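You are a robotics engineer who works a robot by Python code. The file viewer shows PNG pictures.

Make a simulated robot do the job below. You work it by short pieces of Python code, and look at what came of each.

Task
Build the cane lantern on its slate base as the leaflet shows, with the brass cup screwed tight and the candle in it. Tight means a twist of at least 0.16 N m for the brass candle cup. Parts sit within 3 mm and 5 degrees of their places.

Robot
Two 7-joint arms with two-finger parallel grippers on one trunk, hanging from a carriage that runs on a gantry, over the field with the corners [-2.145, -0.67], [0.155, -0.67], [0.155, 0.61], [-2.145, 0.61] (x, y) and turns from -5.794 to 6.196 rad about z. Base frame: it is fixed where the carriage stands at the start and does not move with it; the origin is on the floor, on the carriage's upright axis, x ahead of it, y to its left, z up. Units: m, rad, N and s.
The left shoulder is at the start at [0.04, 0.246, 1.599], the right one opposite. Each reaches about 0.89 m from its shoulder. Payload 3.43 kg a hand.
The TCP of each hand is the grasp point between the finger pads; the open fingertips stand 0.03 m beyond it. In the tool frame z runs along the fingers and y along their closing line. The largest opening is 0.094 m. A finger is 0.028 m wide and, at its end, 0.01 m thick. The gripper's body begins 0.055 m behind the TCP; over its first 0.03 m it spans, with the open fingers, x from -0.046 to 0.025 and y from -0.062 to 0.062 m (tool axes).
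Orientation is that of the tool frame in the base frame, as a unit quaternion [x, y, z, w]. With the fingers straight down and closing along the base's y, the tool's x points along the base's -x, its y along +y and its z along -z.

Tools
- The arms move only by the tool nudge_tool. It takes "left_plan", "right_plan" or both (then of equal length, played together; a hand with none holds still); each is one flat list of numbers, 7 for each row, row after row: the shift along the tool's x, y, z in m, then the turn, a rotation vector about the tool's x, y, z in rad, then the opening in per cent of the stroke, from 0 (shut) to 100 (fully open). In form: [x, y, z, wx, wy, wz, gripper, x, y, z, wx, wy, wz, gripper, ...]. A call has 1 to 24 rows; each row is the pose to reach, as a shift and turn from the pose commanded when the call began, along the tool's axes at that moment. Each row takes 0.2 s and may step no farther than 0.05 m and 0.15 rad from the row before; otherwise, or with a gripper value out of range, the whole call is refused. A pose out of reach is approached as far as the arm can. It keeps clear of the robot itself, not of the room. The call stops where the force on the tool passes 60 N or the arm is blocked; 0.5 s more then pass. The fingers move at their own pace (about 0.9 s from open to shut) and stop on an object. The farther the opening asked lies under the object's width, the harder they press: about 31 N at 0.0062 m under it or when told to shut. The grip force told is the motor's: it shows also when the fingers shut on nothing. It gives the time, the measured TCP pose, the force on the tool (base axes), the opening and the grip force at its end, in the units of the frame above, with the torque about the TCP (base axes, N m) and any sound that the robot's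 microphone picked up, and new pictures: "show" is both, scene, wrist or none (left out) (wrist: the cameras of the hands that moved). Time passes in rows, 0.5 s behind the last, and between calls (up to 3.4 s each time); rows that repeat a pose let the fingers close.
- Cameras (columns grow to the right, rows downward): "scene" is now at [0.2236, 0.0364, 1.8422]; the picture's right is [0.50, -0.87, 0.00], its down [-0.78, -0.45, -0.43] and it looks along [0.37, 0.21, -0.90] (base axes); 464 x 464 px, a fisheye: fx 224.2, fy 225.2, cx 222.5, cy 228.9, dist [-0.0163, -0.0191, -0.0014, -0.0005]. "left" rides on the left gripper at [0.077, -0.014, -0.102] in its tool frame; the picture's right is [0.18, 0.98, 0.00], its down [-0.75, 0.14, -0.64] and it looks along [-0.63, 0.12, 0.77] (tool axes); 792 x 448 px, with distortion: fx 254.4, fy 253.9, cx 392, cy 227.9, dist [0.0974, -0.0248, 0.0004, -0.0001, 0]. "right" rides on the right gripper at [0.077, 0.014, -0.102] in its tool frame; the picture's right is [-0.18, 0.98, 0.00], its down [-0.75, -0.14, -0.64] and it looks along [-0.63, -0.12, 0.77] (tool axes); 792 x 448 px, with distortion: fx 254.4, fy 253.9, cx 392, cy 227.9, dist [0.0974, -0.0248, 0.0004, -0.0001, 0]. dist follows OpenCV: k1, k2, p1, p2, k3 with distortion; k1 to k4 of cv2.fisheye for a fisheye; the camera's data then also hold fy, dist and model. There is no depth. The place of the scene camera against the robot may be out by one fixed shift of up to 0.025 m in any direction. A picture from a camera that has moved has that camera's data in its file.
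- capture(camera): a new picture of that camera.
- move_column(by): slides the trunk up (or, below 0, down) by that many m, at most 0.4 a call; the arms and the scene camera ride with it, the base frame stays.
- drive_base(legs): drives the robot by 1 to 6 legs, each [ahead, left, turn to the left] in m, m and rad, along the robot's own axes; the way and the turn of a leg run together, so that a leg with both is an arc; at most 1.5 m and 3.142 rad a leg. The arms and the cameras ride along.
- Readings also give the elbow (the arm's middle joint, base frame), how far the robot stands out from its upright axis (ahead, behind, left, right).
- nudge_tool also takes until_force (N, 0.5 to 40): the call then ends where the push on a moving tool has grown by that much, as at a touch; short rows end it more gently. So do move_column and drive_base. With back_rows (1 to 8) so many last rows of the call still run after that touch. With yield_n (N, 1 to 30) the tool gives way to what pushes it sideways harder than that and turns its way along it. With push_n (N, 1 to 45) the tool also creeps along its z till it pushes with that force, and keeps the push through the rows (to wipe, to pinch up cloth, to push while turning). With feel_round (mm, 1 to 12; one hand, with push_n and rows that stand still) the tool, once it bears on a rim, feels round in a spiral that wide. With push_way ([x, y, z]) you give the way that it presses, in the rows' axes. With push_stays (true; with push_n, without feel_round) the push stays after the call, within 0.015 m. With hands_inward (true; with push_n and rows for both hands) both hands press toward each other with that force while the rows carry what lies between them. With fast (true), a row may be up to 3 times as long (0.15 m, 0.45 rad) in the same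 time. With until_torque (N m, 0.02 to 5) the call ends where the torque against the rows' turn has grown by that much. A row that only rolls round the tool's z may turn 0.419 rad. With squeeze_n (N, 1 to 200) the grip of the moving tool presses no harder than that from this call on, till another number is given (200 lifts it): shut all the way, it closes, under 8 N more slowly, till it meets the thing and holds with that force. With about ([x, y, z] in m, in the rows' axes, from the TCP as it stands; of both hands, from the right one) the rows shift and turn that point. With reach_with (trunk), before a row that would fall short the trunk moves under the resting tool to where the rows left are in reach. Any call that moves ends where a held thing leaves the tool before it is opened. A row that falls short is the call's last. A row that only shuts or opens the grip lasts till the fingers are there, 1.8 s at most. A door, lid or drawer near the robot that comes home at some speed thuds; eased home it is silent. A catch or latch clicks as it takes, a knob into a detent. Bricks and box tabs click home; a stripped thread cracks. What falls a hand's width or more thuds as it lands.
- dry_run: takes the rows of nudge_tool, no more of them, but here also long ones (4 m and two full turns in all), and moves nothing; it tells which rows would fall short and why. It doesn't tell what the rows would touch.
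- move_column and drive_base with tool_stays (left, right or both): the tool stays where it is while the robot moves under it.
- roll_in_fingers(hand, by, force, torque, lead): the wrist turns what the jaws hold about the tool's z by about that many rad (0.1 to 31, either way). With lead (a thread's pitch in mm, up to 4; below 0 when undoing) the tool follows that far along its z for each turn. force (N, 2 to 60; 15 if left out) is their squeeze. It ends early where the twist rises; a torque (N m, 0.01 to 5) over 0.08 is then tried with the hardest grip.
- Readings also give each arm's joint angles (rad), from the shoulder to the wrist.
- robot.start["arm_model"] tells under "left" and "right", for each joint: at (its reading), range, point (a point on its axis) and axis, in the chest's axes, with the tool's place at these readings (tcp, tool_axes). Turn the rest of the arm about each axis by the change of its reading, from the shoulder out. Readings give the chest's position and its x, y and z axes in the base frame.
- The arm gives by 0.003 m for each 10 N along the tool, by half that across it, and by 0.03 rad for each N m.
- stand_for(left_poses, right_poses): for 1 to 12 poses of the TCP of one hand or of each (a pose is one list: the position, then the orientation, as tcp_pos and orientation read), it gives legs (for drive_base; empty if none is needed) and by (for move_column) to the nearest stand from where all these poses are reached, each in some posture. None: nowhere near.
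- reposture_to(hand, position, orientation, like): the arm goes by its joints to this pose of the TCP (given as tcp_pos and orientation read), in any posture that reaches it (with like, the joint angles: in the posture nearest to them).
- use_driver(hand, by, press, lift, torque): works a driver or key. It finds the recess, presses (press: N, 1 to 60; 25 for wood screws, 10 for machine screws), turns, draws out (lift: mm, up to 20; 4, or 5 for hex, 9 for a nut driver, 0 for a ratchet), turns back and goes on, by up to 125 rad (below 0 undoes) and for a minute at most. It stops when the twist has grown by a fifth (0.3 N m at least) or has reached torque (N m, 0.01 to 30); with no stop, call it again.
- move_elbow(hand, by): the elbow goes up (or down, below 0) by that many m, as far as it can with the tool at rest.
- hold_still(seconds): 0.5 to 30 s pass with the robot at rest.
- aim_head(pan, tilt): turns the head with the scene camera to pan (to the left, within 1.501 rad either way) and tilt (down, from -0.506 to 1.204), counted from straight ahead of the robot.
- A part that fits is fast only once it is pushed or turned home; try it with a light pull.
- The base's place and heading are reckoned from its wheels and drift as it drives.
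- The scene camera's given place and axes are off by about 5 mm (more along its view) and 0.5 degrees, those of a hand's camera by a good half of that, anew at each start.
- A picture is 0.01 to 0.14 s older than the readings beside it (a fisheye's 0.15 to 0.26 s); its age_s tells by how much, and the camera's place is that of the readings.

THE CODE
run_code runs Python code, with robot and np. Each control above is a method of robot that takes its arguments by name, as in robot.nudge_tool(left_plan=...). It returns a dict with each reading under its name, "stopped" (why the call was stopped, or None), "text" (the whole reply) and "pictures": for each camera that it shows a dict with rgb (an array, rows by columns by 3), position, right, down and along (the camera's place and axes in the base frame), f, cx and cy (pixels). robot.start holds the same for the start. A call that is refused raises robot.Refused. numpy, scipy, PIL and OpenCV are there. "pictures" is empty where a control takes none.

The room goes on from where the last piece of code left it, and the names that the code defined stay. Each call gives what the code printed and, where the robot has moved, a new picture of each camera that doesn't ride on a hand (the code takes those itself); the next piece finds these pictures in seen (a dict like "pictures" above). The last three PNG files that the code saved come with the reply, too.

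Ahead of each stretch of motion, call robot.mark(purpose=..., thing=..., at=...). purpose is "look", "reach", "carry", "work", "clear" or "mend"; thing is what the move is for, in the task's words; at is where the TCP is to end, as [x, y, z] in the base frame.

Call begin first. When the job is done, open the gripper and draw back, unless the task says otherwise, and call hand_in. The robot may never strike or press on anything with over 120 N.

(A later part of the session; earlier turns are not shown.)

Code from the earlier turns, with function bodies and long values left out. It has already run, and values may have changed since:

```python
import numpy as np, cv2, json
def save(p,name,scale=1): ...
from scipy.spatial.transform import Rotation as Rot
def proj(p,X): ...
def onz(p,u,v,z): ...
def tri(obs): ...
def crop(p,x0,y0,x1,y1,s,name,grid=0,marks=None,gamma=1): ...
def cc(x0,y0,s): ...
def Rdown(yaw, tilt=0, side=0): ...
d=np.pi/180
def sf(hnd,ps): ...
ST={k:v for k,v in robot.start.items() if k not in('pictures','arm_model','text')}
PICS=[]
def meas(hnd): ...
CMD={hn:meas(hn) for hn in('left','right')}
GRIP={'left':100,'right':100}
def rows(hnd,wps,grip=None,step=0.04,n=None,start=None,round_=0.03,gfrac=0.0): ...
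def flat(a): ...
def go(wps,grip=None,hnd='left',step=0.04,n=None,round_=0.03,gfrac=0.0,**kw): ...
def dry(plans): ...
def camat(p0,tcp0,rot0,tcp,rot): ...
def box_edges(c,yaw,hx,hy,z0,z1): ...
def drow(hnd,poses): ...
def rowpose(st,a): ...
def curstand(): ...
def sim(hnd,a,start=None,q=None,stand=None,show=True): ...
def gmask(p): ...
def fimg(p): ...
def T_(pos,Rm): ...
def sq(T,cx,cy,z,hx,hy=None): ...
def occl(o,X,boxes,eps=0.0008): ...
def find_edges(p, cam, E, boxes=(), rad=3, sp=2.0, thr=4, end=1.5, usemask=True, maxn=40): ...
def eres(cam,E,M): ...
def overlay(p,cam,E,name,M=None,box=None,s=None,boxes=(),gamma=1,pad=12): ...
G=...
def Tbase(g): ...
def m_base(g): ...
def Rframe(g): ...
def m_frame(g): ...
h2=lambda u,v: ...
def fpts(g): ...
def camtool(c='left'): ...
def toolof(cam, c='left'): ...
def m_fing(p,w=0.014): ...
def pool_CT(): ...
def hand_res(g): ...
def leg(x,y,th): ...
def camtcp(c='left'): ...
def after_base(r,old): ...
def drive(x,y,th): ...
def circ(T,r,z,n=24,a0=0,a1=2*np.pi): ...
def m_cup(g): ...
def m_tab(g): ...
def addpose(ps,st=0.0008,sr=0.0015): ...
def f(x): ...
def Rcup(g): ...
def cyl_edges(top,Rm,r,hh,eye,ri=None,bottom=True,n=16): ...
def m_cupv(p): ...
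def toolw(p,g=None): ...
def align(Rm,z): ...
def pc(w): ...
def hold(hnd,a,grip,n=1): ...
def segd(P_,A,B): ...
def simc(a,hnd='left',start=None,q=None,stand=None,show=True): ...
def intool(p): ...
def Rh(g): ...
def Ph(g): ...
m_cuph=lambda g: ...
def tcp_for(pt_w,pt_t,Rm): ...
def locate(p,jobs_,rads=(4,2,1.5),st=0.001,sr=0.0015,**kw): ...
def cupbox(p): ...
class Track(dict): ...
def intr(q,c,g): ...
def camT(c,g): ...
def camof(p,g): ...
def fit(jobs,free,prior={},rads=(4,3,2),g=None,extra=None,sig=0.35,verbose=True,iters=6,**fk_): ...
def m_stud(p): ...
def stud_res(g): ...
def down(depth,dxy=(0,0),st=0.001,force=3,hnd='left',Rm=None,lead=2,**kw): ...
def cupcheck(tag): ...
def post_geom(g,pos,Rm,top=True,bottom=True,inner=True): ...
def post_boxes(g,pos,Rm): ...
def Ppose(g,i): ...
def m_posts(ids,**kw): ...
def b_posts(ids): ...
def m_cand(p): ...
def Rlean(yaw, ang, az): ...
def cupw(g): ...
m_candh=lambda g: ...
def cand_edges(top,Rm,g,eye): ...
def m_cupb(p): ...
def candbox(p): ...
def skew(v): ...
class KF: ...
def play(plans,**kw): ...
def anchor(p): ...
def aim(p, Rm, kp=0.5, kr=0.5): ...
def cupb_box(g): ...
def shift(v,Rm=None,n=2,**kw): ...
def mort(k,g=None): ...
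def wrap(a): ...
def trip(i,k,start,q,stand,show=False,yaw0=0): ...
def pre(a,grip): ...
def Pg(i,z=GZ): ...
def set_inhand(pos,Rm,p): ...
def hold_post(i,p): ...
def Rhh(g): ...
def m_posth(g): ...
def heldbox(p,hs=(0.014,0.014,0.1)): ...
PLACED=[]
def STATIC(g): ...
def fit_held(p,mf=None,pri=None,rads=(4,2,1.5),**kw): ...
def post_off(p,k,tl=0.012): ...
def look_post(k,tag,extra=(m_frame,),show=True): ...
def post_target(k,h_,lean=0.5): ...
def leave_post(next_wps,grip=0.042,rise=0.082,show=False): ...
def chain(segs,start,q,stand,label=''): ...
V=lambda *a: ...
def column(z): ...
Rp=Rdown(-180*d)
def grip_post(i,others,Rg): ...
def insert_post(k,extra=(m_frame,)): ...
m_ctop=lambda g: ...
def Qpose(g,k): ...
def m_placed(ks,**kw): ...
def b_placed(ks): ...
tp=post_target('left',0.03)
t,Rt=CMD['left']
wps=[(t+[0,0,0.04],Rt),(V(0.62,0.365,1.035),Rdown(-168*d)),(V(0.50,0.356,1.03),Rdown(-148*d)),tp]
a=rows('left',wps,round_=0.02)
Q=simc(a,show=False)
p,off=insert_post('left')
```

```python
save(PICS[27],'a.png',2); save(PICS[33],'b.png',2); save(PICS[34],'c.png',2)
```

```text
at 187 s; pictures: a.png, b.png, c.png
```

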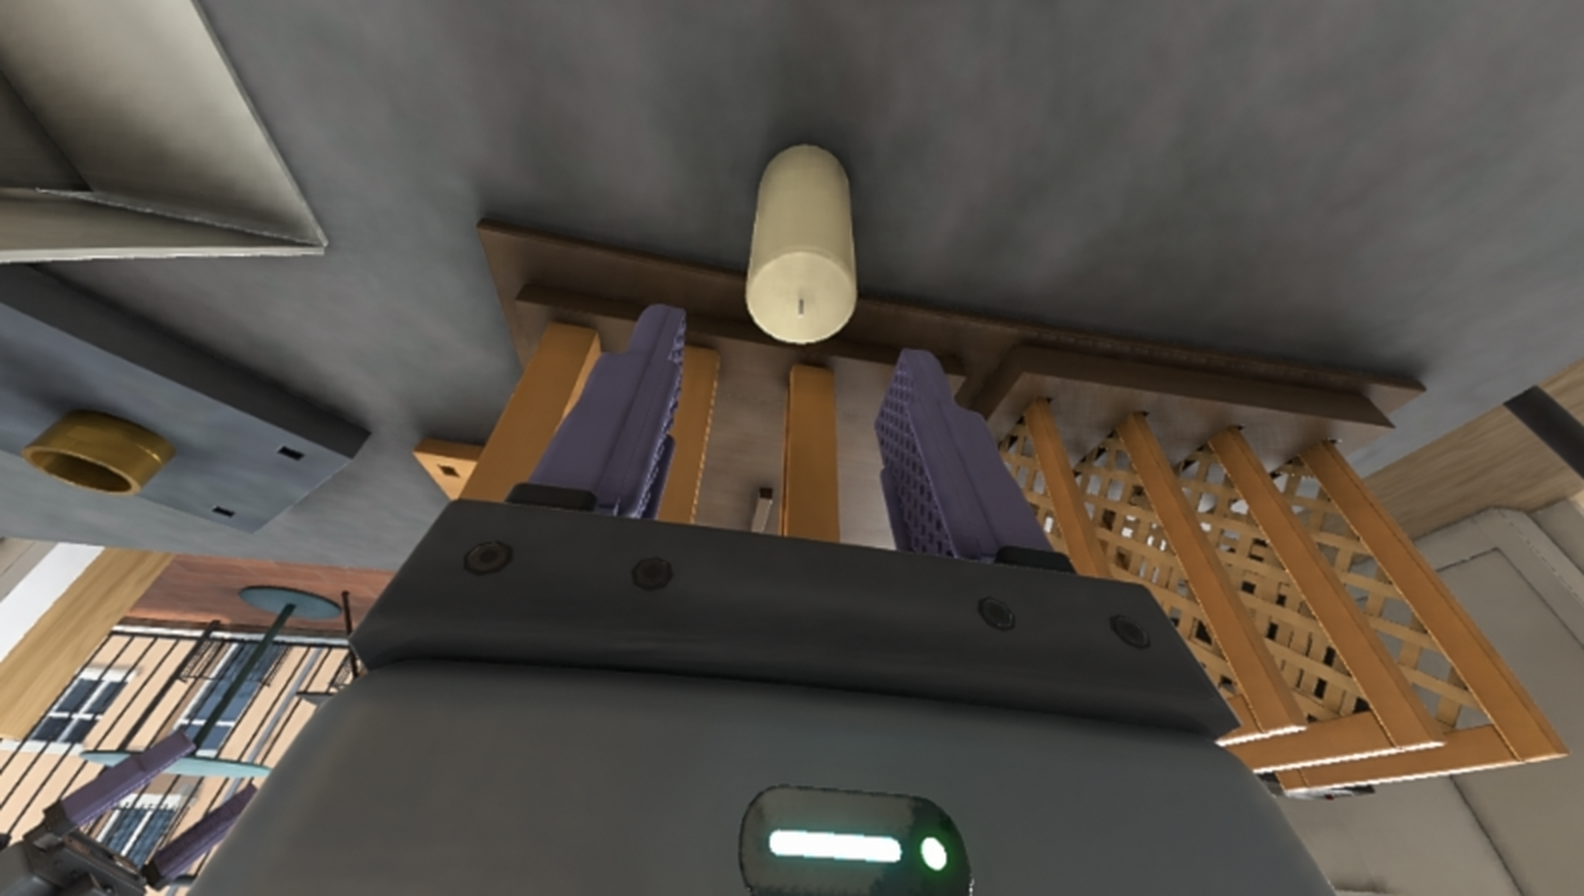

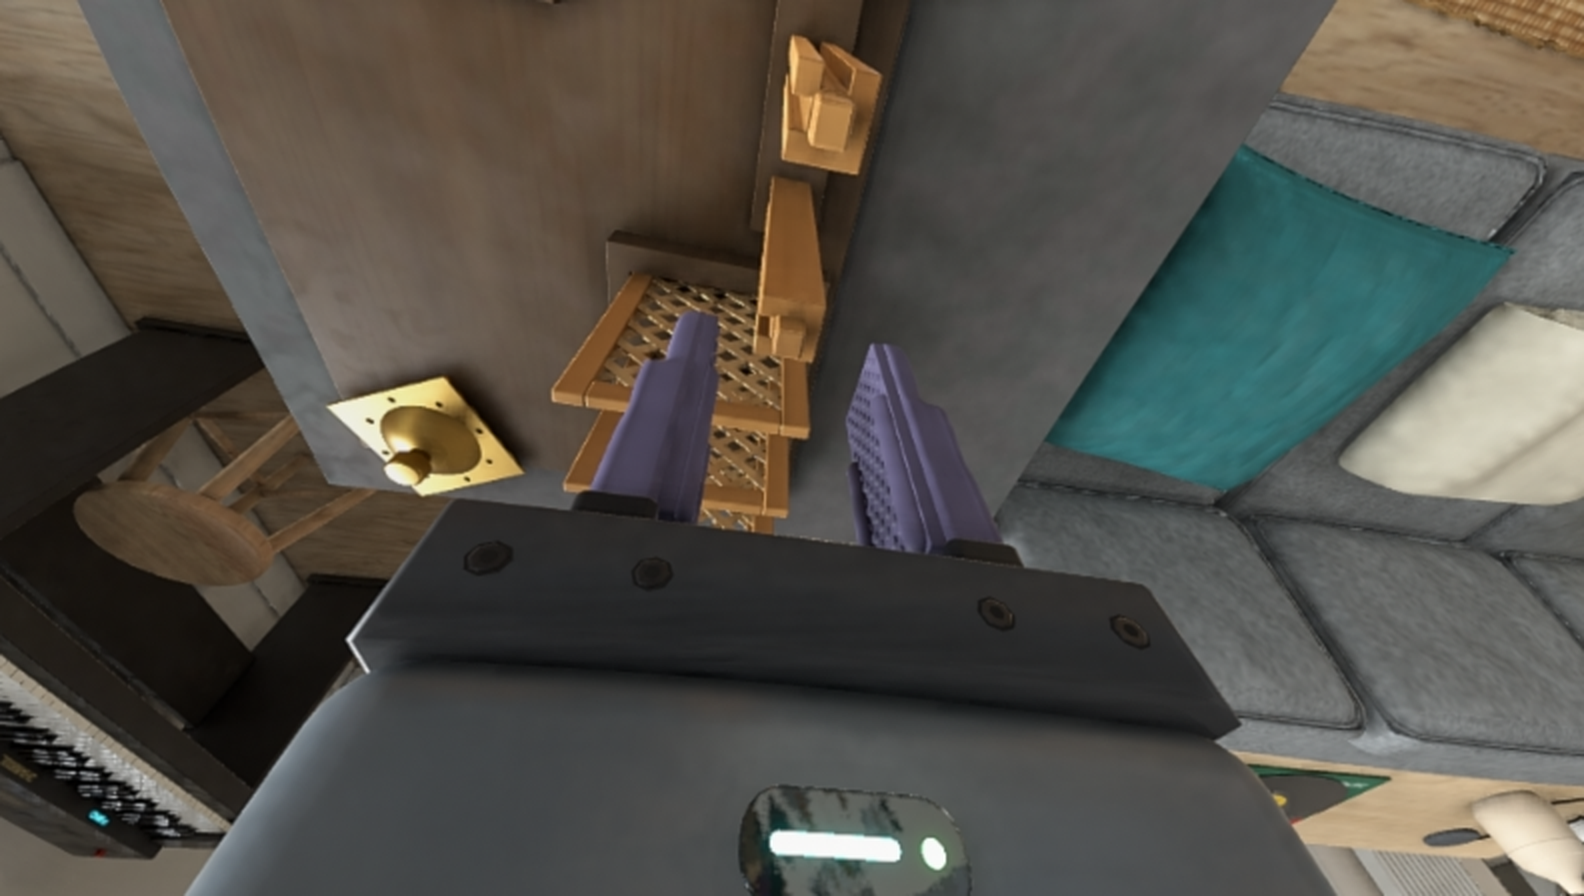

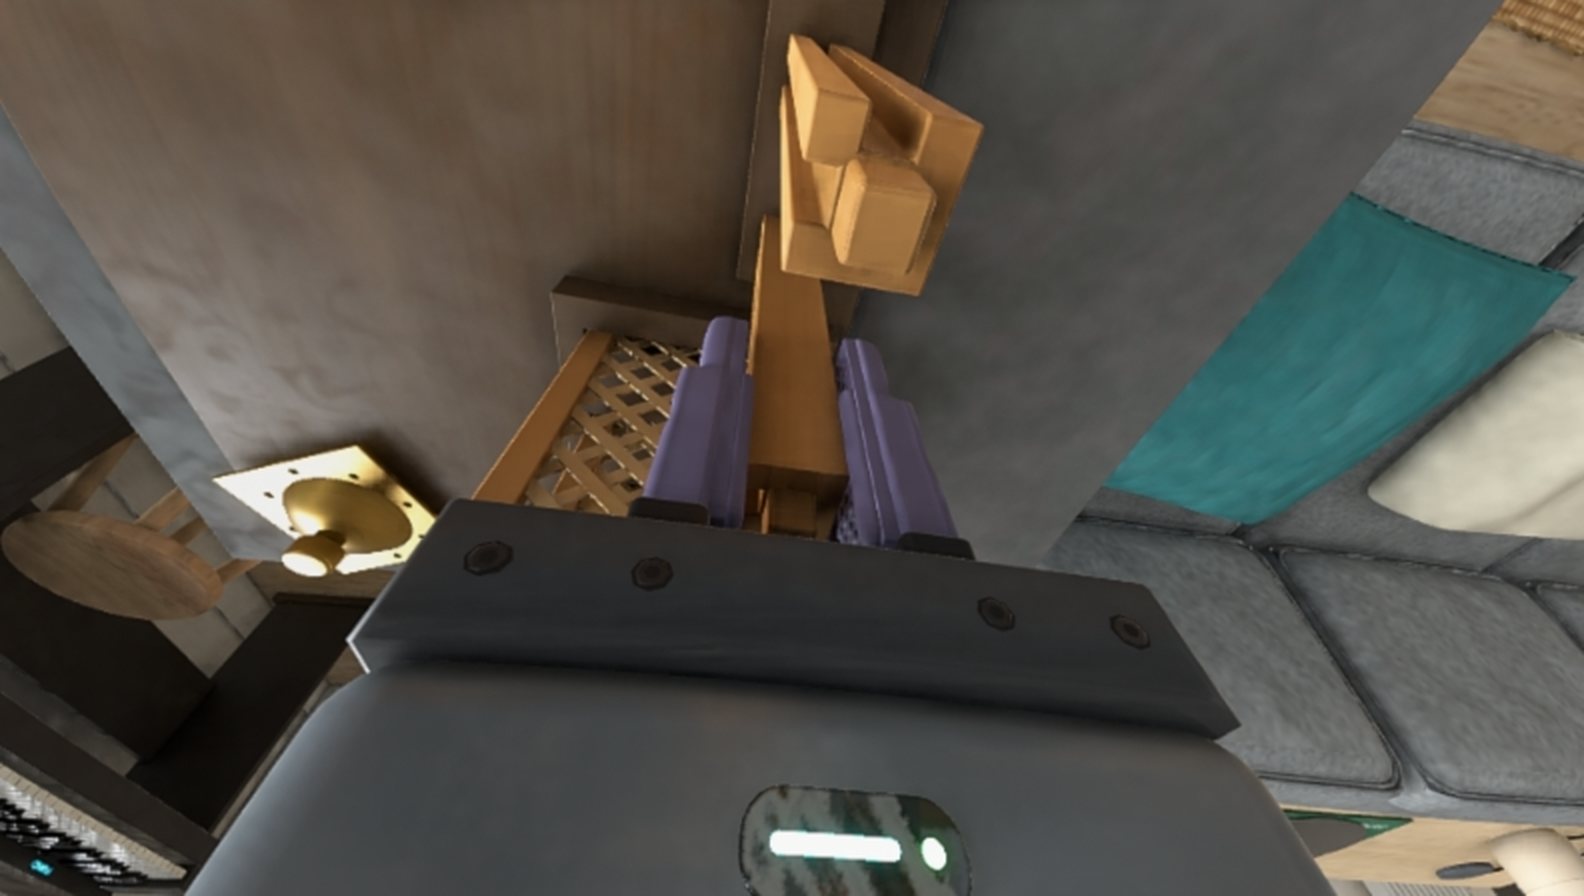

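```python
crop(PICS[33],265,105,420,275,7,'a.png',grid=10,gamma=0.8); crop(PICS[27],480,160,792,410,4,'b.png',grid=20,gamma=0.8); crop(PICS[41],265,140,420,280,7,'c.png',grid=10,gamma=0.8)
```

```text
at 187 s; pictures: a.png, b.png, c.png
```

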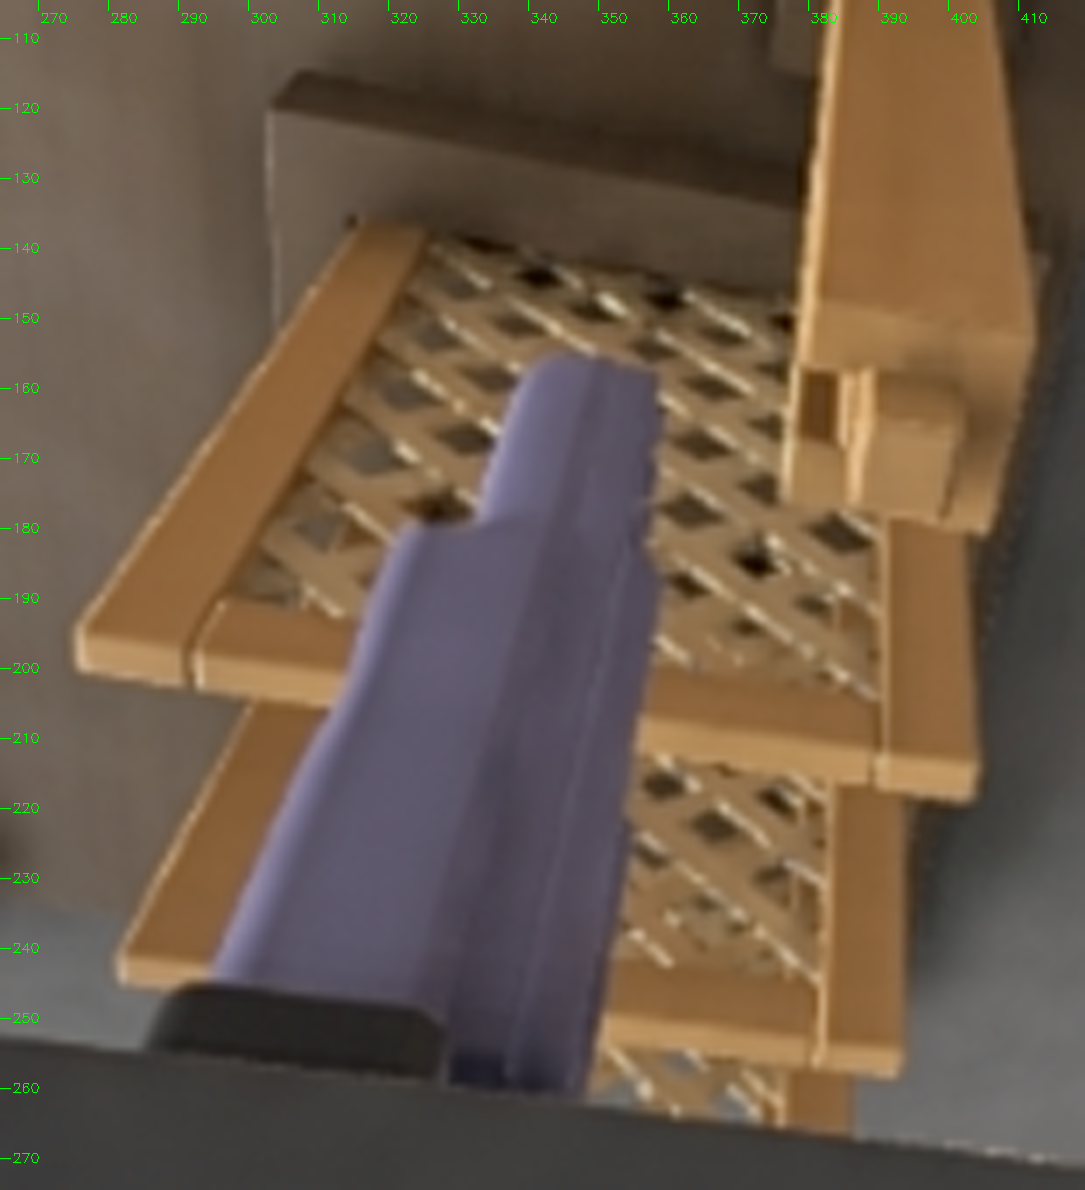

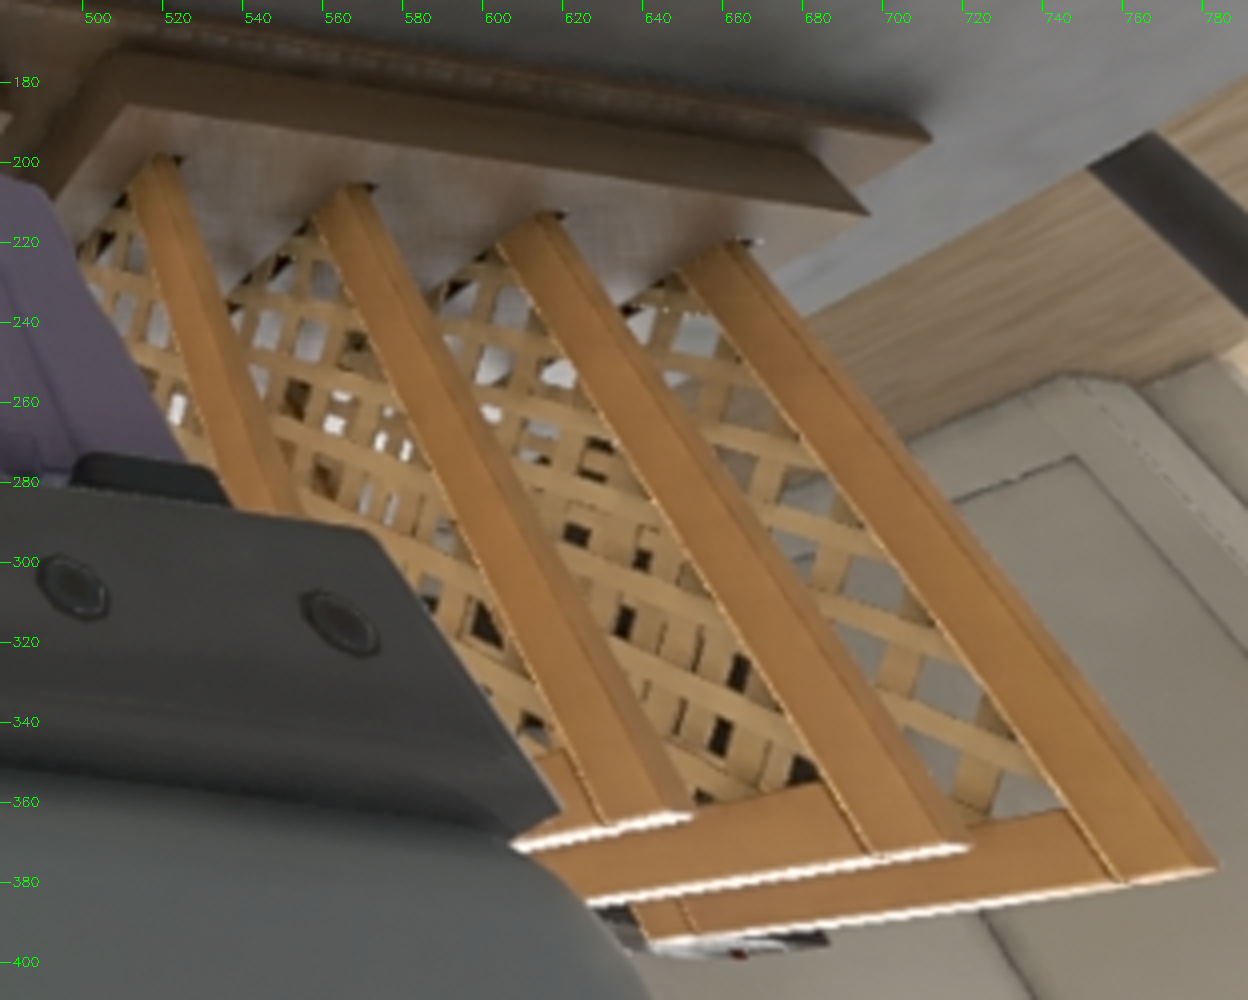

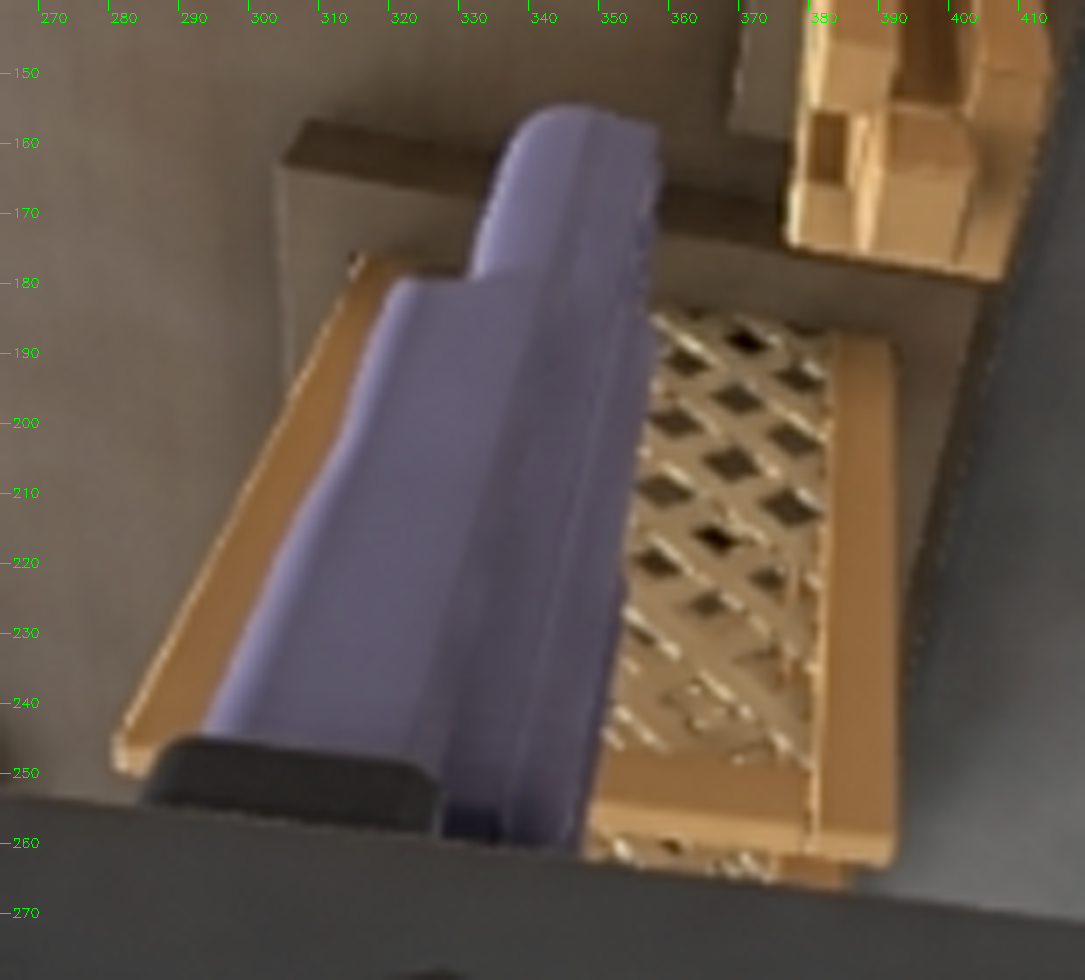

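```python
A_=cc(265,105,7);B_=cc(480,160,4);C_=cc(265,140,7)
c33,c27,c41,c34=[camof(PICS[i],G) for i in (33,27,41,34)]
T=lambda *o:print(*[np.round(x,4) for x in tri([(c,*uv) for c,uv in o])])
print('p1 top +y near'); T((c33,A_(978,763)),(c41,C_(895,834)))
print('p1 top -y near'); T((c33,A_(75,630)),(c41,C_(113,742)))
print('p2 top +y near'); T((c33,A_(903,1048)),(c27,B_(672,815)))
print('p2 top +y far'); T((c33,A_(899,1076)),(c27,B_(694,815)))
print('rack top near -y'); T((c33,A_(267,109)),(c41,C_(278,162)),(c34,h2(552,292)))
print('rack bot near -y'); T((c33,A_(300,70)),(c41,C_(310,118)),(c34,h2(567,276)))
print('rack top near +y'); T((c33,A_(1048,258)),(c27,B_(128,103)))
for uv in [(694,815),(970,847),(1220,866),(650,944)]:
    print(onz(c27,*B_(*uv),0.998))
for uv in [(128,103),(872,215),(165,155),(352,183),(541,211),(730,240)]:
    print(onz(c27,*B_(*uv),0.846))
```

```text
p1 top +y near
[0.9234 0.413  0.9964] [0.2 0.2]
p1 top -y near
[0.9214 0.3077 0.9995] [0.4 0.4]
p2 top +y near
[0.9775 0.4139 0.995 ] [1.6 1.6]
p2 top +y far
[0.9826 0.4139 0.9949] [1. 1.]
rack top near -y
[0.9125 0.2912 0.8526] [0.4 0.5 0.6]
rack bot near -y
[0.9107 0.293  0.8361] [0.1 0.6 0.6]
rack top near +y
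[0.9151 0.4293 0.8472] [0.4 0.4]
[0.9728 0.4226 0.998 ]
[1.0228 0.4225 0.998 ]
[1.07   0.4249 0.998 ]
[1.0722 0.3164 0.998 ]
[0.9165 0.4283 0.846 ]
[1.1154 0.429  0.846 ]
[0.9353 0.4136 0.846 ]
[0.9868 0.4137 0.846 ]
[1.0393 0.4138 0.846 ]
[1.093  0.4136 0.846 ]
at 187 s; pictures: none, as the robot has not moved
```

```python
G.update(Nw=0.0545,Nt=0.003,Ns=0.012,Nh=0.168,Nr=0.012,Kx0=0.9135,Kx1=1.113,Ky0=0.292,Ky1=0.429,Kz=0.849,Kw=0.0)
for i in range(1,5):
    G.update({'N%dx'%i:0.927+0.0525*(i-1),'N%dy'%i:0.360,'N%dz'%i:0.997,'N%drx'%i:0.,'N%dry'%i:-0.03,'N%drz'%i:0.})
def Npose(g,i): return np.array([g['N%d%s'%(i,k)] for k in 'xyz']),Rot.from_rotvec([g['N%dr%s'%(i,k)] for k in 'xyz']).as_matrix()
def panel_geom(g,c,Rm,L=None,inner=True,bottom=False):
    # panel frame: origin top centre, x = normal, y = width, z = up
    w,t,s,r=g['Nw'],g['Nt'],g['Ns'],g['Nr']; L=L or g['Nh']; T=lambda a,b:(c+Rm@np.array(a),c+Rm@np.array(b)); E=[]
    for sx in(-1,1):
        E.append(T([sx*t,-w,0],[sx*t,w,0]))
        if bottom: E.append(T([sx*t,-w,-L],[sx*t,w,-L]))
        for sy in(-1,1):
            E.append(T([sx*t,sy*w,0],[sx*t,sy*w,-L]))
            if inner: E.append(T([sx*t,sy*(w-s),-r],[sx*t,sy*(w-s),-L+(r if bottom else 0)]))
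        if inner: E.append(T([sx*t,-(w-s),-r],[sx*t,w-s,-r]))
    for sy in(-1,1):
        E.append(T([-t,sy*w,0],[t,sy*w,0]))
        if bottom: E.append(T([-t,sy*w,-L],[t,sy*w,-L]))
    return E
def panel_box(g,c,Rm): return (c-Rm[:,2]*g['Nh']/2,Rm,[g['Nt'],g['Nw'],g['Nh']/2])
def m_rack(g):
    c=[(g['Kx0']+g['Kx1'])/2,(g['Ky0']+g['Ky1'])/2]; E=box_edges(c,g['Kw'],(g['Kx1']-g['Kx0'])/2,(g['Ky1']-g['Ky0'])/2,0.83,g['Kz']); return E[4:8]
def m_pan(ids,rack=True,inner=True): return lambda g: sum([panel_geom(g,*Npose(g,i),L=0.14,inner=inner) for i in ids],[])+(m_rack(g) if rack else [])
def b_pan(ids,extra=()): return lambda g:[panel_box(g,*Npose(g,i)) for i in ids]+[(np.array([g[k+'x'],g[k+'y'],0.93]),np.eye(3),[0.013,0.013,0.095]) for k in extra]
ALL=[1,2,3,4]
jobs=[(PICS[33],m_pan(ALL),b_pan(ALL,['P4','P3'])),(PICS[27],m_pan(ALL),b_pan(ALL)),(PICS[41],m_pan(ALL),b_pan(ALL,['P3'])),(PICS[34],m_pan(ALL),b_pan(ALL,['P4','P3']))]
free=['Nw','Nt','Ns','Nr','Kx0','Kx1','Ky0','Ky1','Kz','Kw']+['N%d%s'%(i,k) for i in ALL for k in('x','y','z','rx','ry','rz')]
pri={k:0.004 for k in free}; pri.update({'N%d%s'%(i,k):s for i in ALL for k,s in(('rx',0.003),('ry',0.03),('rz',0.01))}); pri.update(Nt=0.0005,Ns=0.002,Nr=0.002,Kw=0.005)
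pk,pp=addpose([PICS[i] for i in(27,41,33,34)]); pp={k:(G[k],v[1]*0.7) for k,v in pp.items()}
ex=lambda g:[(g['N%dz'%i]-g['N1z'])/0.0002 for i in(2,3,4)]+[(g['N%dy'%i]-g['N1y'])/0.0007 for i in(2,3,4)]
Ms,sd=fit(jobs,free+pk,{**pri,**pp},rads=(5,3,2,1.5),extra=ex)
for j,M,n in zip(jobs,Ms,'abc'): overlay(j[0],camof(j[0],G),j[1](G),n+'.png',M,boxes=j[2](G),gamma=0.8)
```

```text
Nw=0.0542(0.0002) Nt=0.0032(0.0000) Ns=0.0122(0.0001) Nr=0.0127(0.0001) Kx0=0.9143(0.0005) Kx1=1.1108(0.0013) Ky0=0.2892(0.0006) Ky1=0.4296(0.0004) Kz=0.8485(0.0009) Kw=0.0019(0.0017) N1x=0.9285(0.0005) N1y=0.3598(0.0004) N1z=0.9956(0.0005) N1rx=-0.0006(0.0016) N1ry=-0.0294(0.0027) N1rz=-0.0007(0.0024) N2x=0.9802(0.0007) N2y=0.3598(0.0004) N2z=0.9955(0.0005) N2rx=-0.0005(0.0024) N2ry=-0.0319(0.0036) N2rz=-0.0095(0.0052) N3x=1.0343(0.0011) N3y=0.3593(0.0006) N3z=0.9957(0.0005) N3rx=0.0039(0.0025) N3ry=-0.0232(0.0045) N3rz=0.0091(0.0082) N4x=1.0850(0.0013) N4y=0.3603(0.0006) N4z=0.9955(0.0006) N4rx=-0.0008(0.0019) N4ry=-0.0333(0.0041) N4rz=0.0084(0.0077)
res [(33, 243, 0.22), (27, 598, 0.18), (41, 137, 0.15), (34, 93, 0.18)]
at 187 s; pictures: a.png, b.png, c.png
```

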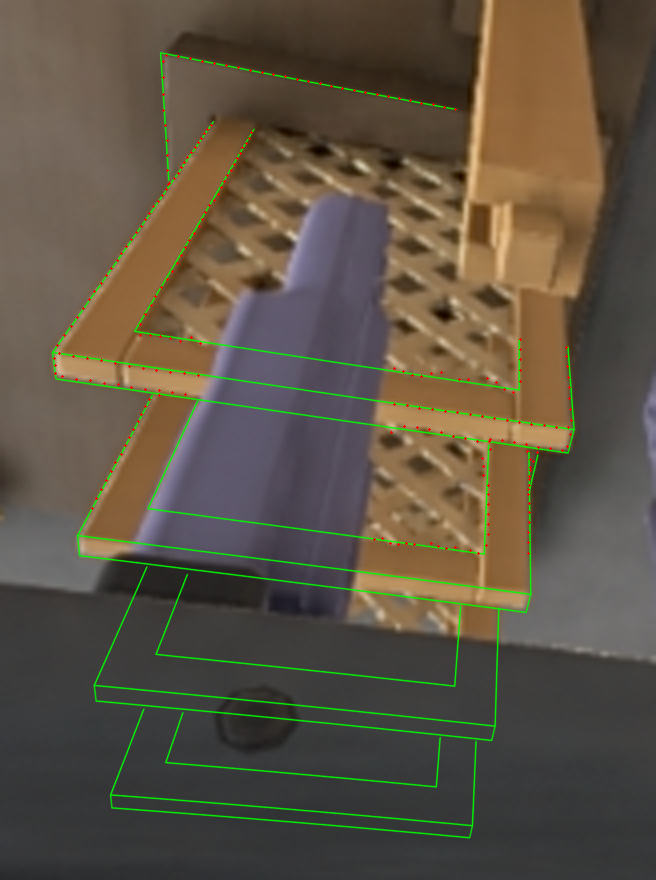

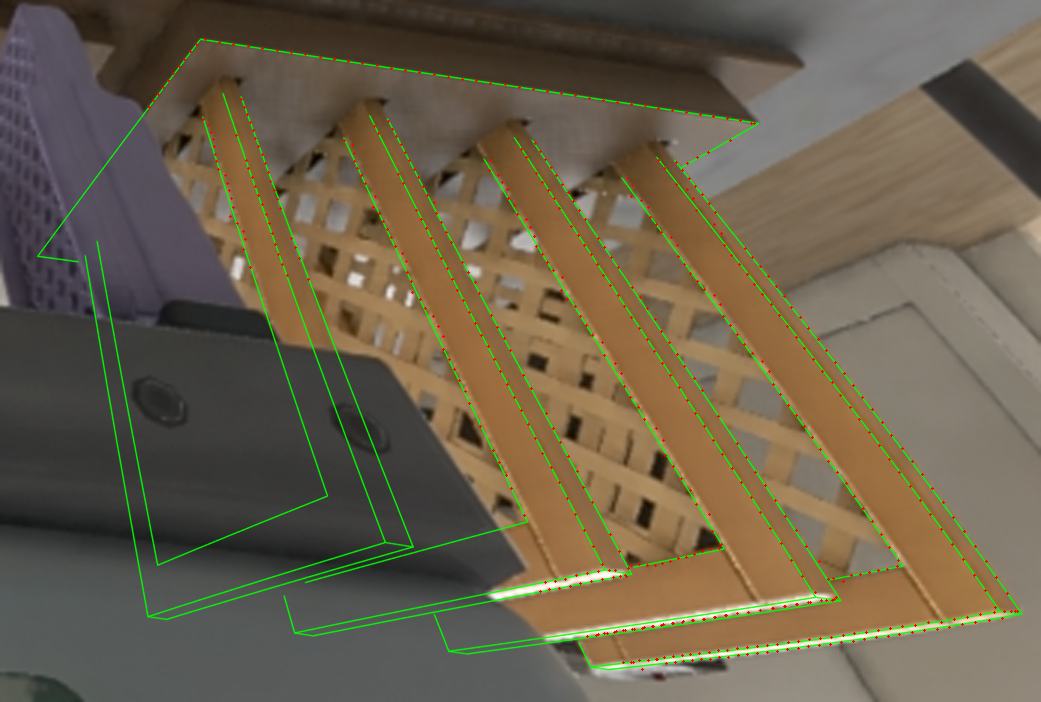

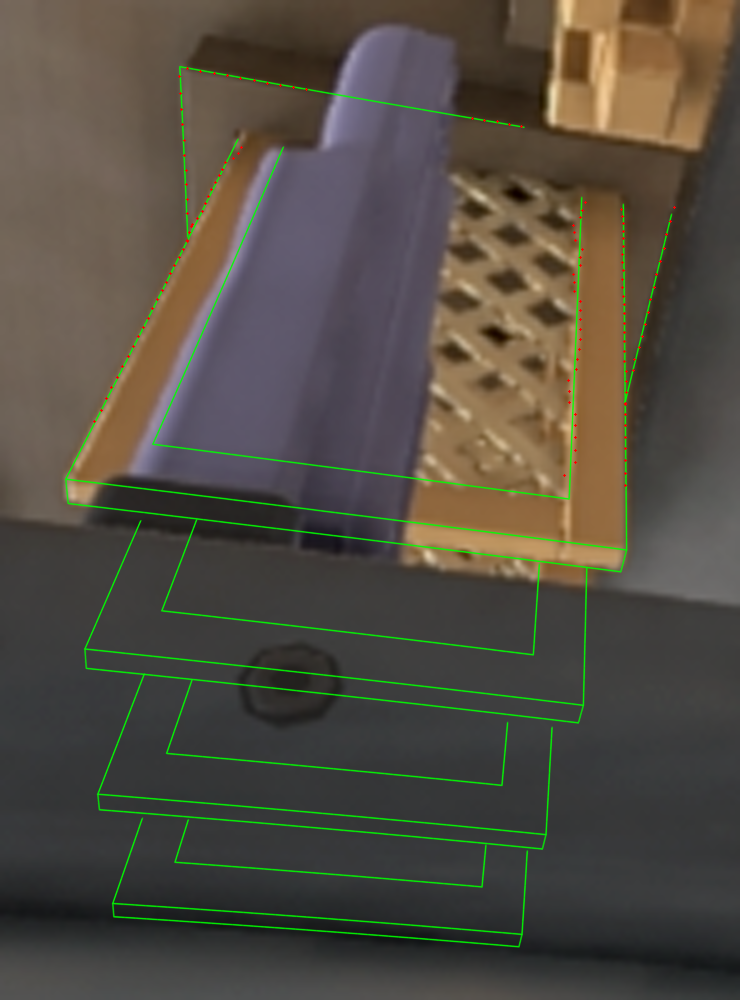

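```python
print(robot.start['text'][:3000])
for i,p in enumerate(PICS):
    if p['cam']=='scene': continue
    c=camof(p,G); X=np.array([[p['base'][0],p['base'][1],p['chest'][2]-0.3]]); dv=X[0]-c['position']; uv=proj(c,X)[0]
    if dv@c['along']/np.linalg.norm(dv)>0.3: print(i,p['cam'],p['tag'],uv.round(),round(dv@c['along']/np.linalg.norm(dv),2))
print({k:v for k,v in ST.items() if 'stand' in k or 'chest' in k or 'trunk' in k})
```

```text
time: 0.0
left_tcp_pos: [0.3437, 0.3492, 1.1014]
left_orientation: [0.0, 1.0, 0.0, 0.001]
left_force: [-0.6, -1.0, -0.6]
left_moment: [-0.02, 0.01, 0.03]
left_opening: 0.0942
left_gripper_force: 0.0
left_joint angles: [-0.201, -0.066, 0.319, 1.951, 0.009, -1.74, -0.335]
left_elbow: [0.0001, 0.235, 1.2629]
right_tcp_pos: [0.4632, 0.0117, 1.1605]
right_orientation: [0.0, 1.0, 0.0, 0.0]
right_force: [0.6, 0.0, 0.4]
right_moment: [-0.01, 0.01, 0.03]
right_opening: 0.0939
right_gripper_force: 0.0
right_joint angles: [0.295, -0.152, -0.571, 1.499, 0.134, -1.831, 0.456]
right_elbow: [0.1619, -0.1753, 1.2899]
trunk travel left (down, up): [-0.752, 0.029]
robot x, y, heading: [0.0023, 0.0003, 0.003]
stands out: [0.515, 0.094, 0.412, 0.312]
chest position: [-0.0002, 0.0004, 1.5995]
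chest axes: [[1.0, 0.0, 0.0], [0.0, 1.0, 0.0], [0.0, 0.0, 1.0]]
head pan, tilt: [0.52, 1.129]
35 left P4 over far [-24794. -24908.] 0.33
36 left P4 over far [-24794. -24908.] 0.33
38 left P4 at far [-24794. -24908.] 0.3
48 left over P2 [438. 702.] 0.49
49 left P2 held [-24794. -24908.] 0.39
55 left over P1 [451. 708.] 0.49
56 left P1 held [-24794. -24908.] 0.37
{'trunk travel left (down, up)': [-0.749, 0.032], 'stands out': [0.379, 0.201, 0.581, 0.34], 'chest position': [0.1537, 0.2217, 1.5967], 'chest axes': [[0.8703, -0.4925, 0.0], [0.4925, 0.8703, 0.0], [0.0, 0.0, 1.0]]}
at 187 s; pictures: none, as the robot has not moved
```

```python
save(PICS[48],'a.png',2); save(PICS[35],'b.png',2); save(PICS[1],'c.png',2)
```

```text
at 187 s; pictures: a.png, b.png, c.png
```

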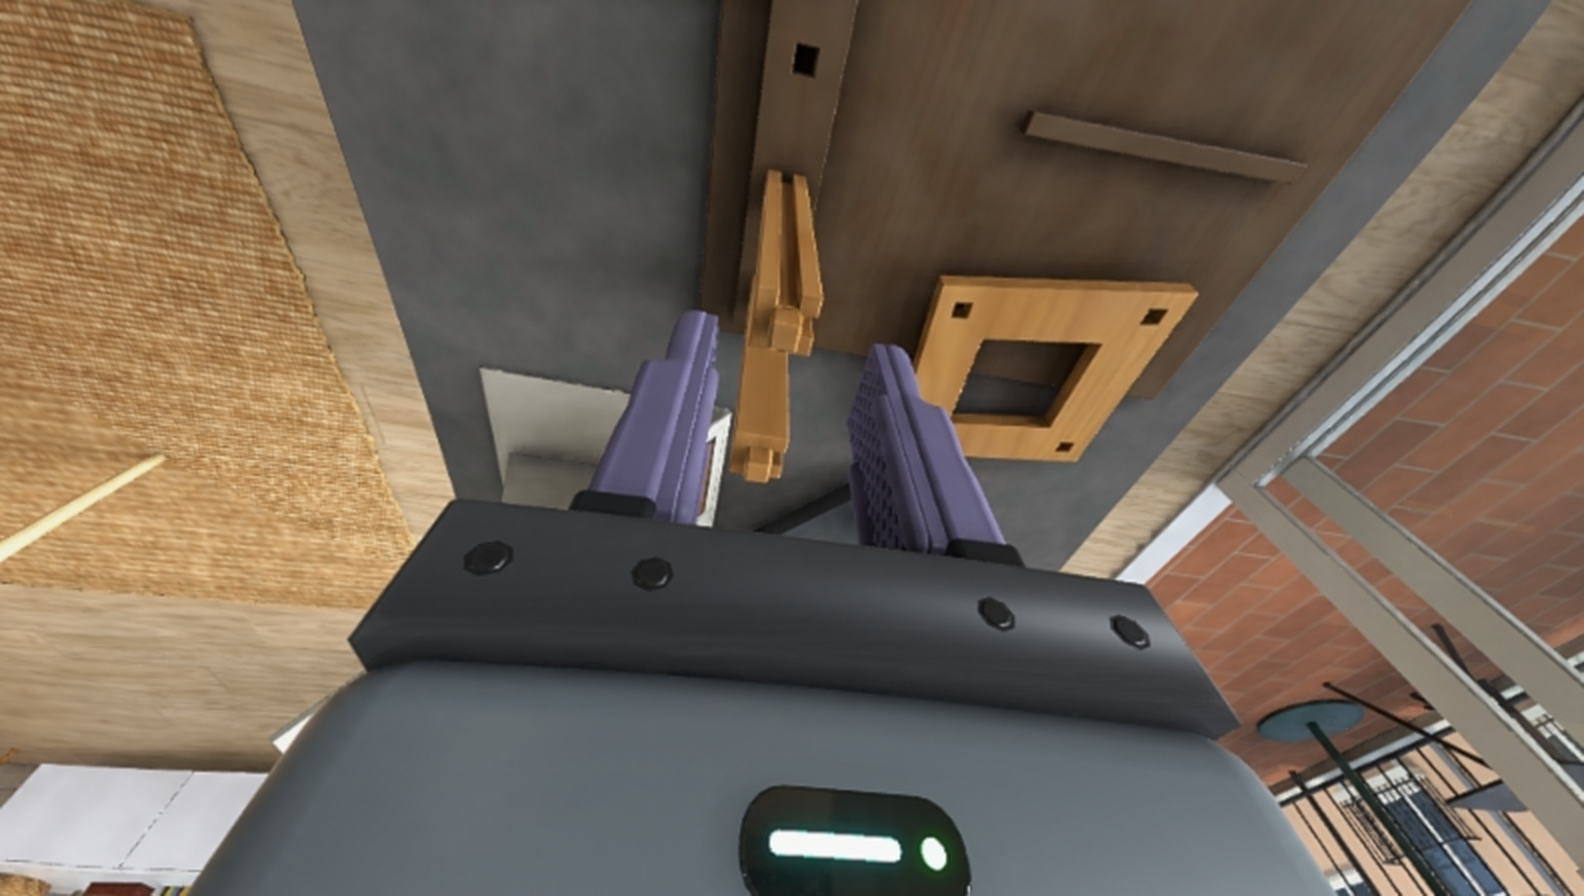

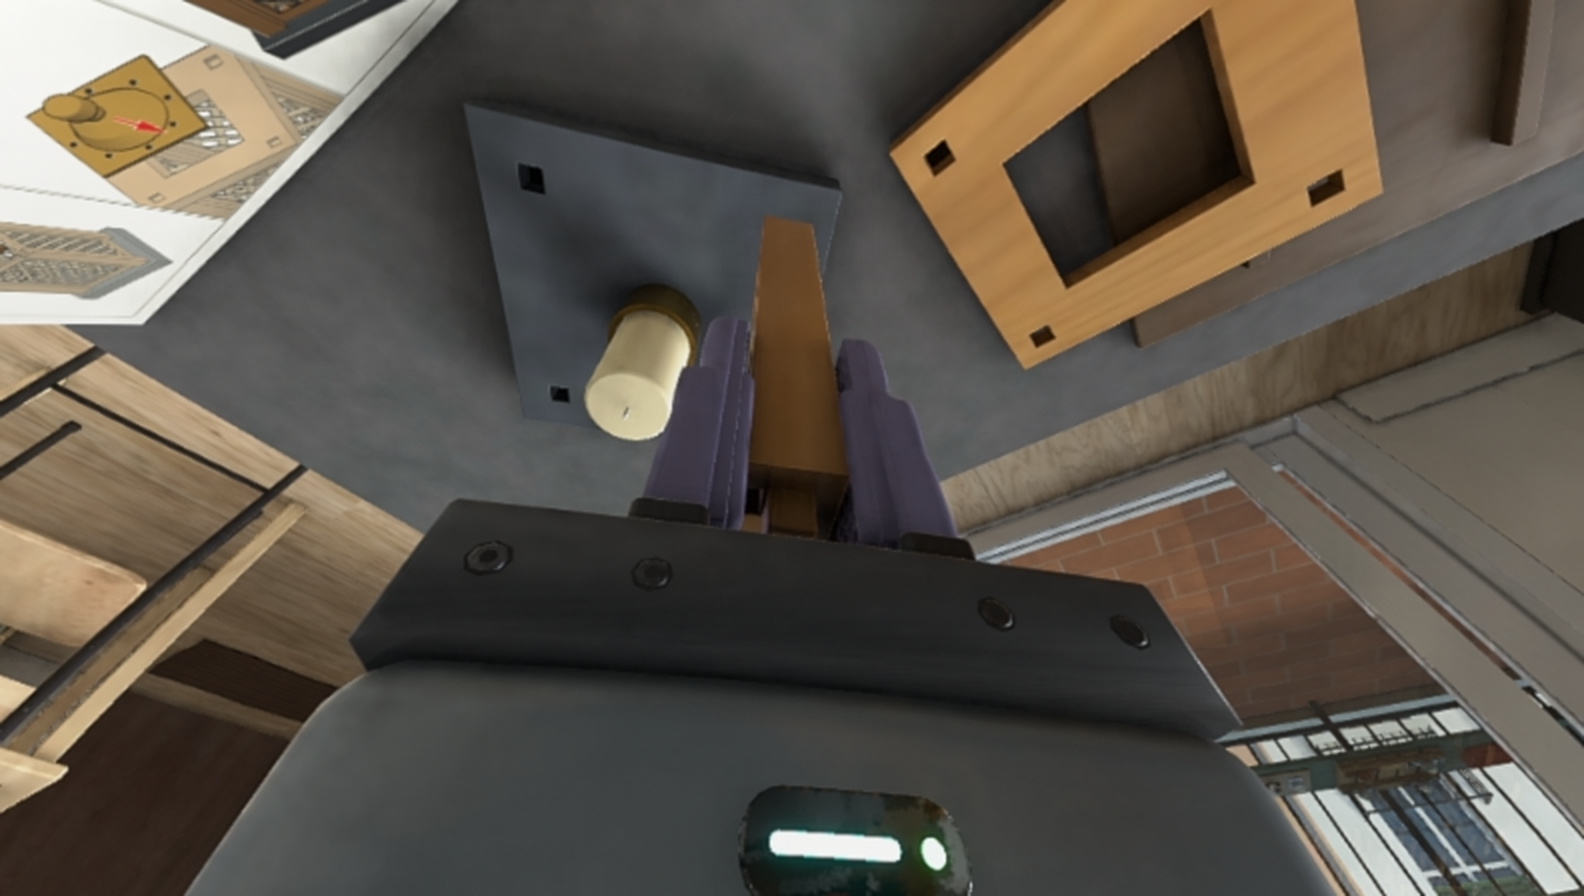

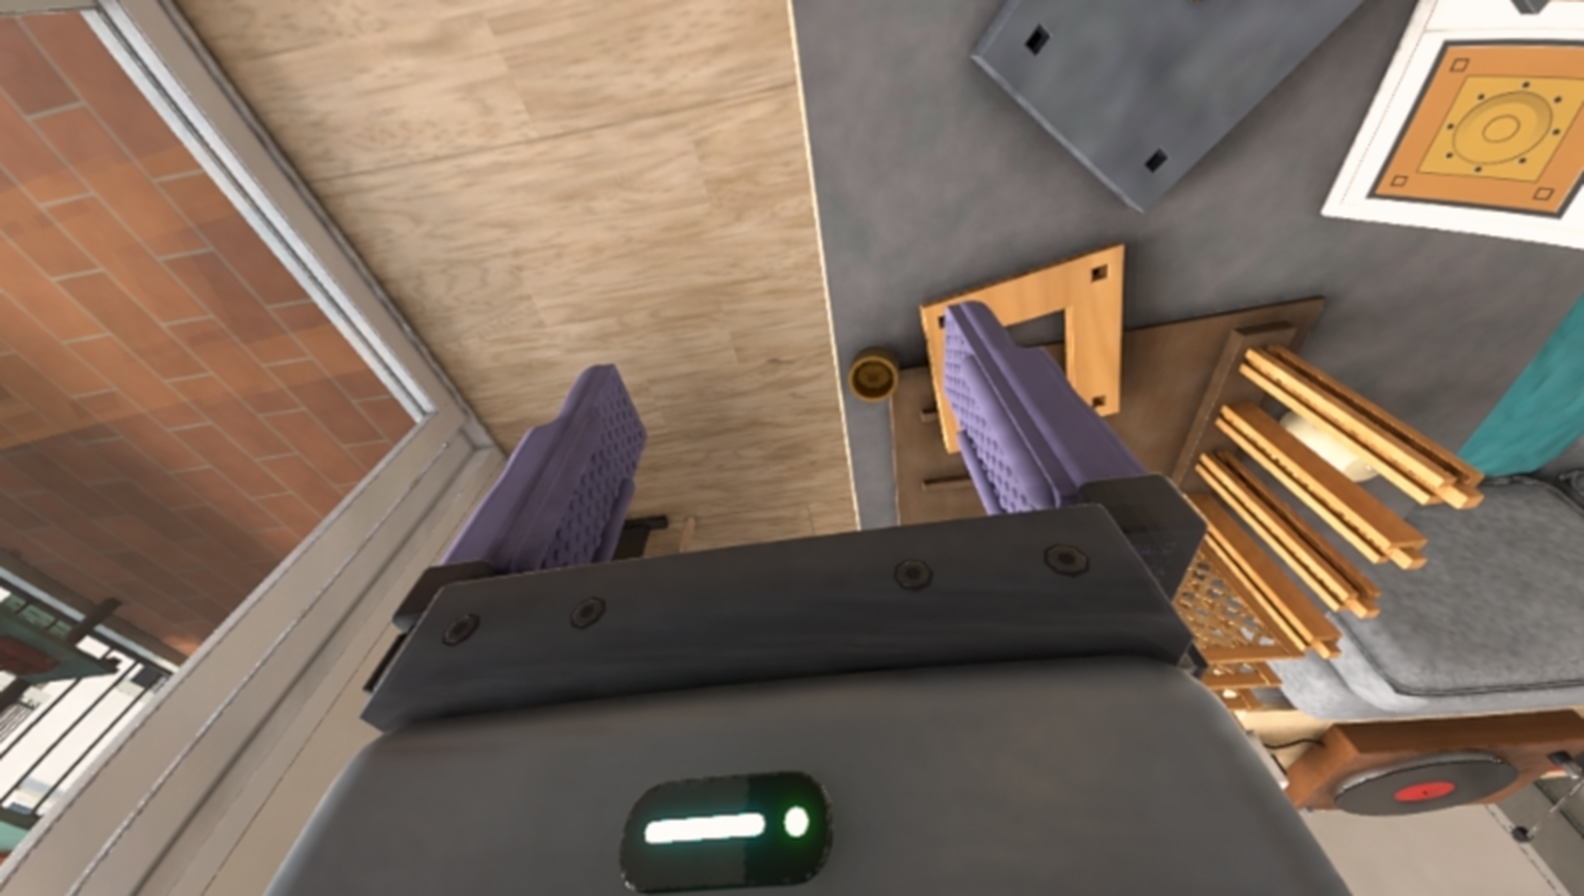

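```python
st=curstand(); Rz=Rot.from_euler('z',st[2]); o=np.array([st[0],st[1],st[3]])
def relw(p): return o+Rz.apply(p)
def longrow(hn,p,Rm,start=None):
    s=start or CMD[hn]; return np.r_[s[1].inv().apply(p-s[0]),(s[1].inv()*Rm).as_rotvec(),GRIP[hn]]
print(CMD['right'][0],meas('right')[0],GRIP)
for h in (0.7,0.6,0.5,0.45,0.4):
    Rm=Rz*Rdown(110*d,70*d)
    a=np.array([longrow('right',relw([0.10,-0.12,-h]),Rm),longrow('right',relw([0.0,0.03,-h]),Rm)])
    print(h,robot.dry_run(right_plan=[float(x) for x in a.ravel()])['text'][:500],'\n')
```

```text
[ 0.3239 -0.1284  1.0849] [ 0.3242 -0.1208  1.0865] {'left': np.float64(0.0), 'right': np.float64(100.0)}
0.7 every row is in reach 

0.6 every row is in reach 

0.5 every row is in reach 

0.45 every row is in reach 

0.4 every row is in reach
at 187 s; pictures: scene
```

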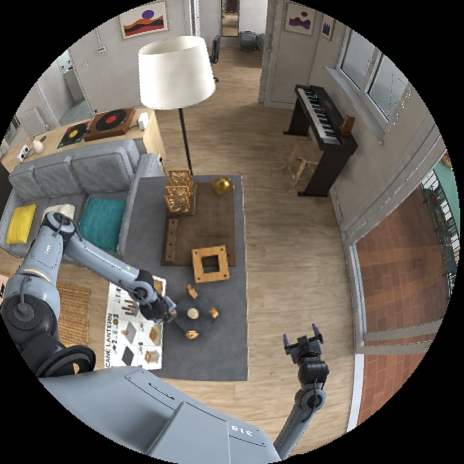

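```python
for tgt in ([0.0,0.03],[0.06,0.03],[-0.05,0.03],[0.12,0.03]):
  for yw,tl in ((110,90),(100,110)):
    res=[]
    for h in (0.36,0.32,0.28,0.24,0.2,0.16,0.12):
        Rm=Rz*Rdown(yw*d,tl*d)
        a=np.array([longrow('right',relw([0.10,-0.12,-0.55]),Rz*Rdown(110*d,70*d)),longrow('right',relw([tgt[0],tgt[1],-0.45]),Rm),longrow('right',relw([tgt[0],tgt[1],-h]),Rm)])
        t=robot.dry_run(right_plan=[float(x) for x in a.ravel()])['text']
        if 'every row' not in t: print(tgt,yw,tl,h,t[:330].replace('\n',' | ')); break
    else: print(tgt,yw,tl,'all ok')
```

```text
[0.0, 0.03] 110 90 0.24 right hand would fall short: row 3 (row 3: joint 4, 5 at its end (1 is at the shoulder); short by 0.012 m and 0.0 rad; no clear posture reaches the last pose from here; it does with the tool turned by [0.0, 0.0, 0.262] rad about the base axes; with reach_with the robot looks for a place from which the rows are in reach)
[0.0, 0.03] 100 110 0.16 right hand would fall short: row 3 (row 3: joint 4 at its end (1 is at the shoulder); short by 0.031 m and 0.0 rad; no clear posture reaches the last pose from here; with reach_with the robot looks for a place from which the rows are in reach)
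[0.06, 0.03] 110 90 0.2 right hand would fall short: row 3 (row 3: joint 4, 5 at its end (1 is at the shoulder); short by 0.039 m and 0.0 rad; no clear posture reaches the last pose from here; it does with the tool turned by [0.192, -0.035, 0.192] rad about the base axes; with reach_with the robot looks for a place from which the rows are in reach)
[0.06, 0.03] 100 110 0.16 right hand would fall short: row 3 (row 3: the arm would meet the robot's body; short by 0.029 m and 0.0 rad; no clear posture reaches the last pose from here; with reach_with the robot looks for a place from which the rows are in reach)
[-0.05, 0.03] 110 90 0.24 right hand would fall short: row 3 (row 3: joint 4, 5 at its end (1 is at the shoulder); short by 0.012 m and 0.0 rad; no clear posture reaches the last pose from here; it does with the tool turned by [0.0, 0.0, 0.262] rad about the base axes; with reach_with the robot looks for a place from which the rows are in reach)
[-0.05, 0.03] 100 110 0.16 right hand would fall short: row 3 (row 3: the arm would meet the robot's body; short by 0.029 m and 0.0 rad; no clear posture reaches the last pose from here; with reach_with the robot looks for a place from which the rows are in reach)
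[0.12, 0.03] 110 90 0.2 right hand would fall short: row 3 (row 3: joint 4, 5 at its end (1 is at the shoulder); short by 0.008 m and 0.0 rad; no clear posture reaches the last pose from here; it does with the tool turned by [0.0, 0.0, 0.262] rad about the base axes; with reach_with the robot looks for a place from which the rows are in reach)
[0.12, 0.03] 100 110 0.16 right hand would fall short: row 3 (row 3: the arm would meet the robot's body; short by 0.029 m and 0.0 rad; no clear posture reaches the last pose from here; with reach_with the robot looks for a place from which the rows are in reach)
at 187 s; pictures: scene
```

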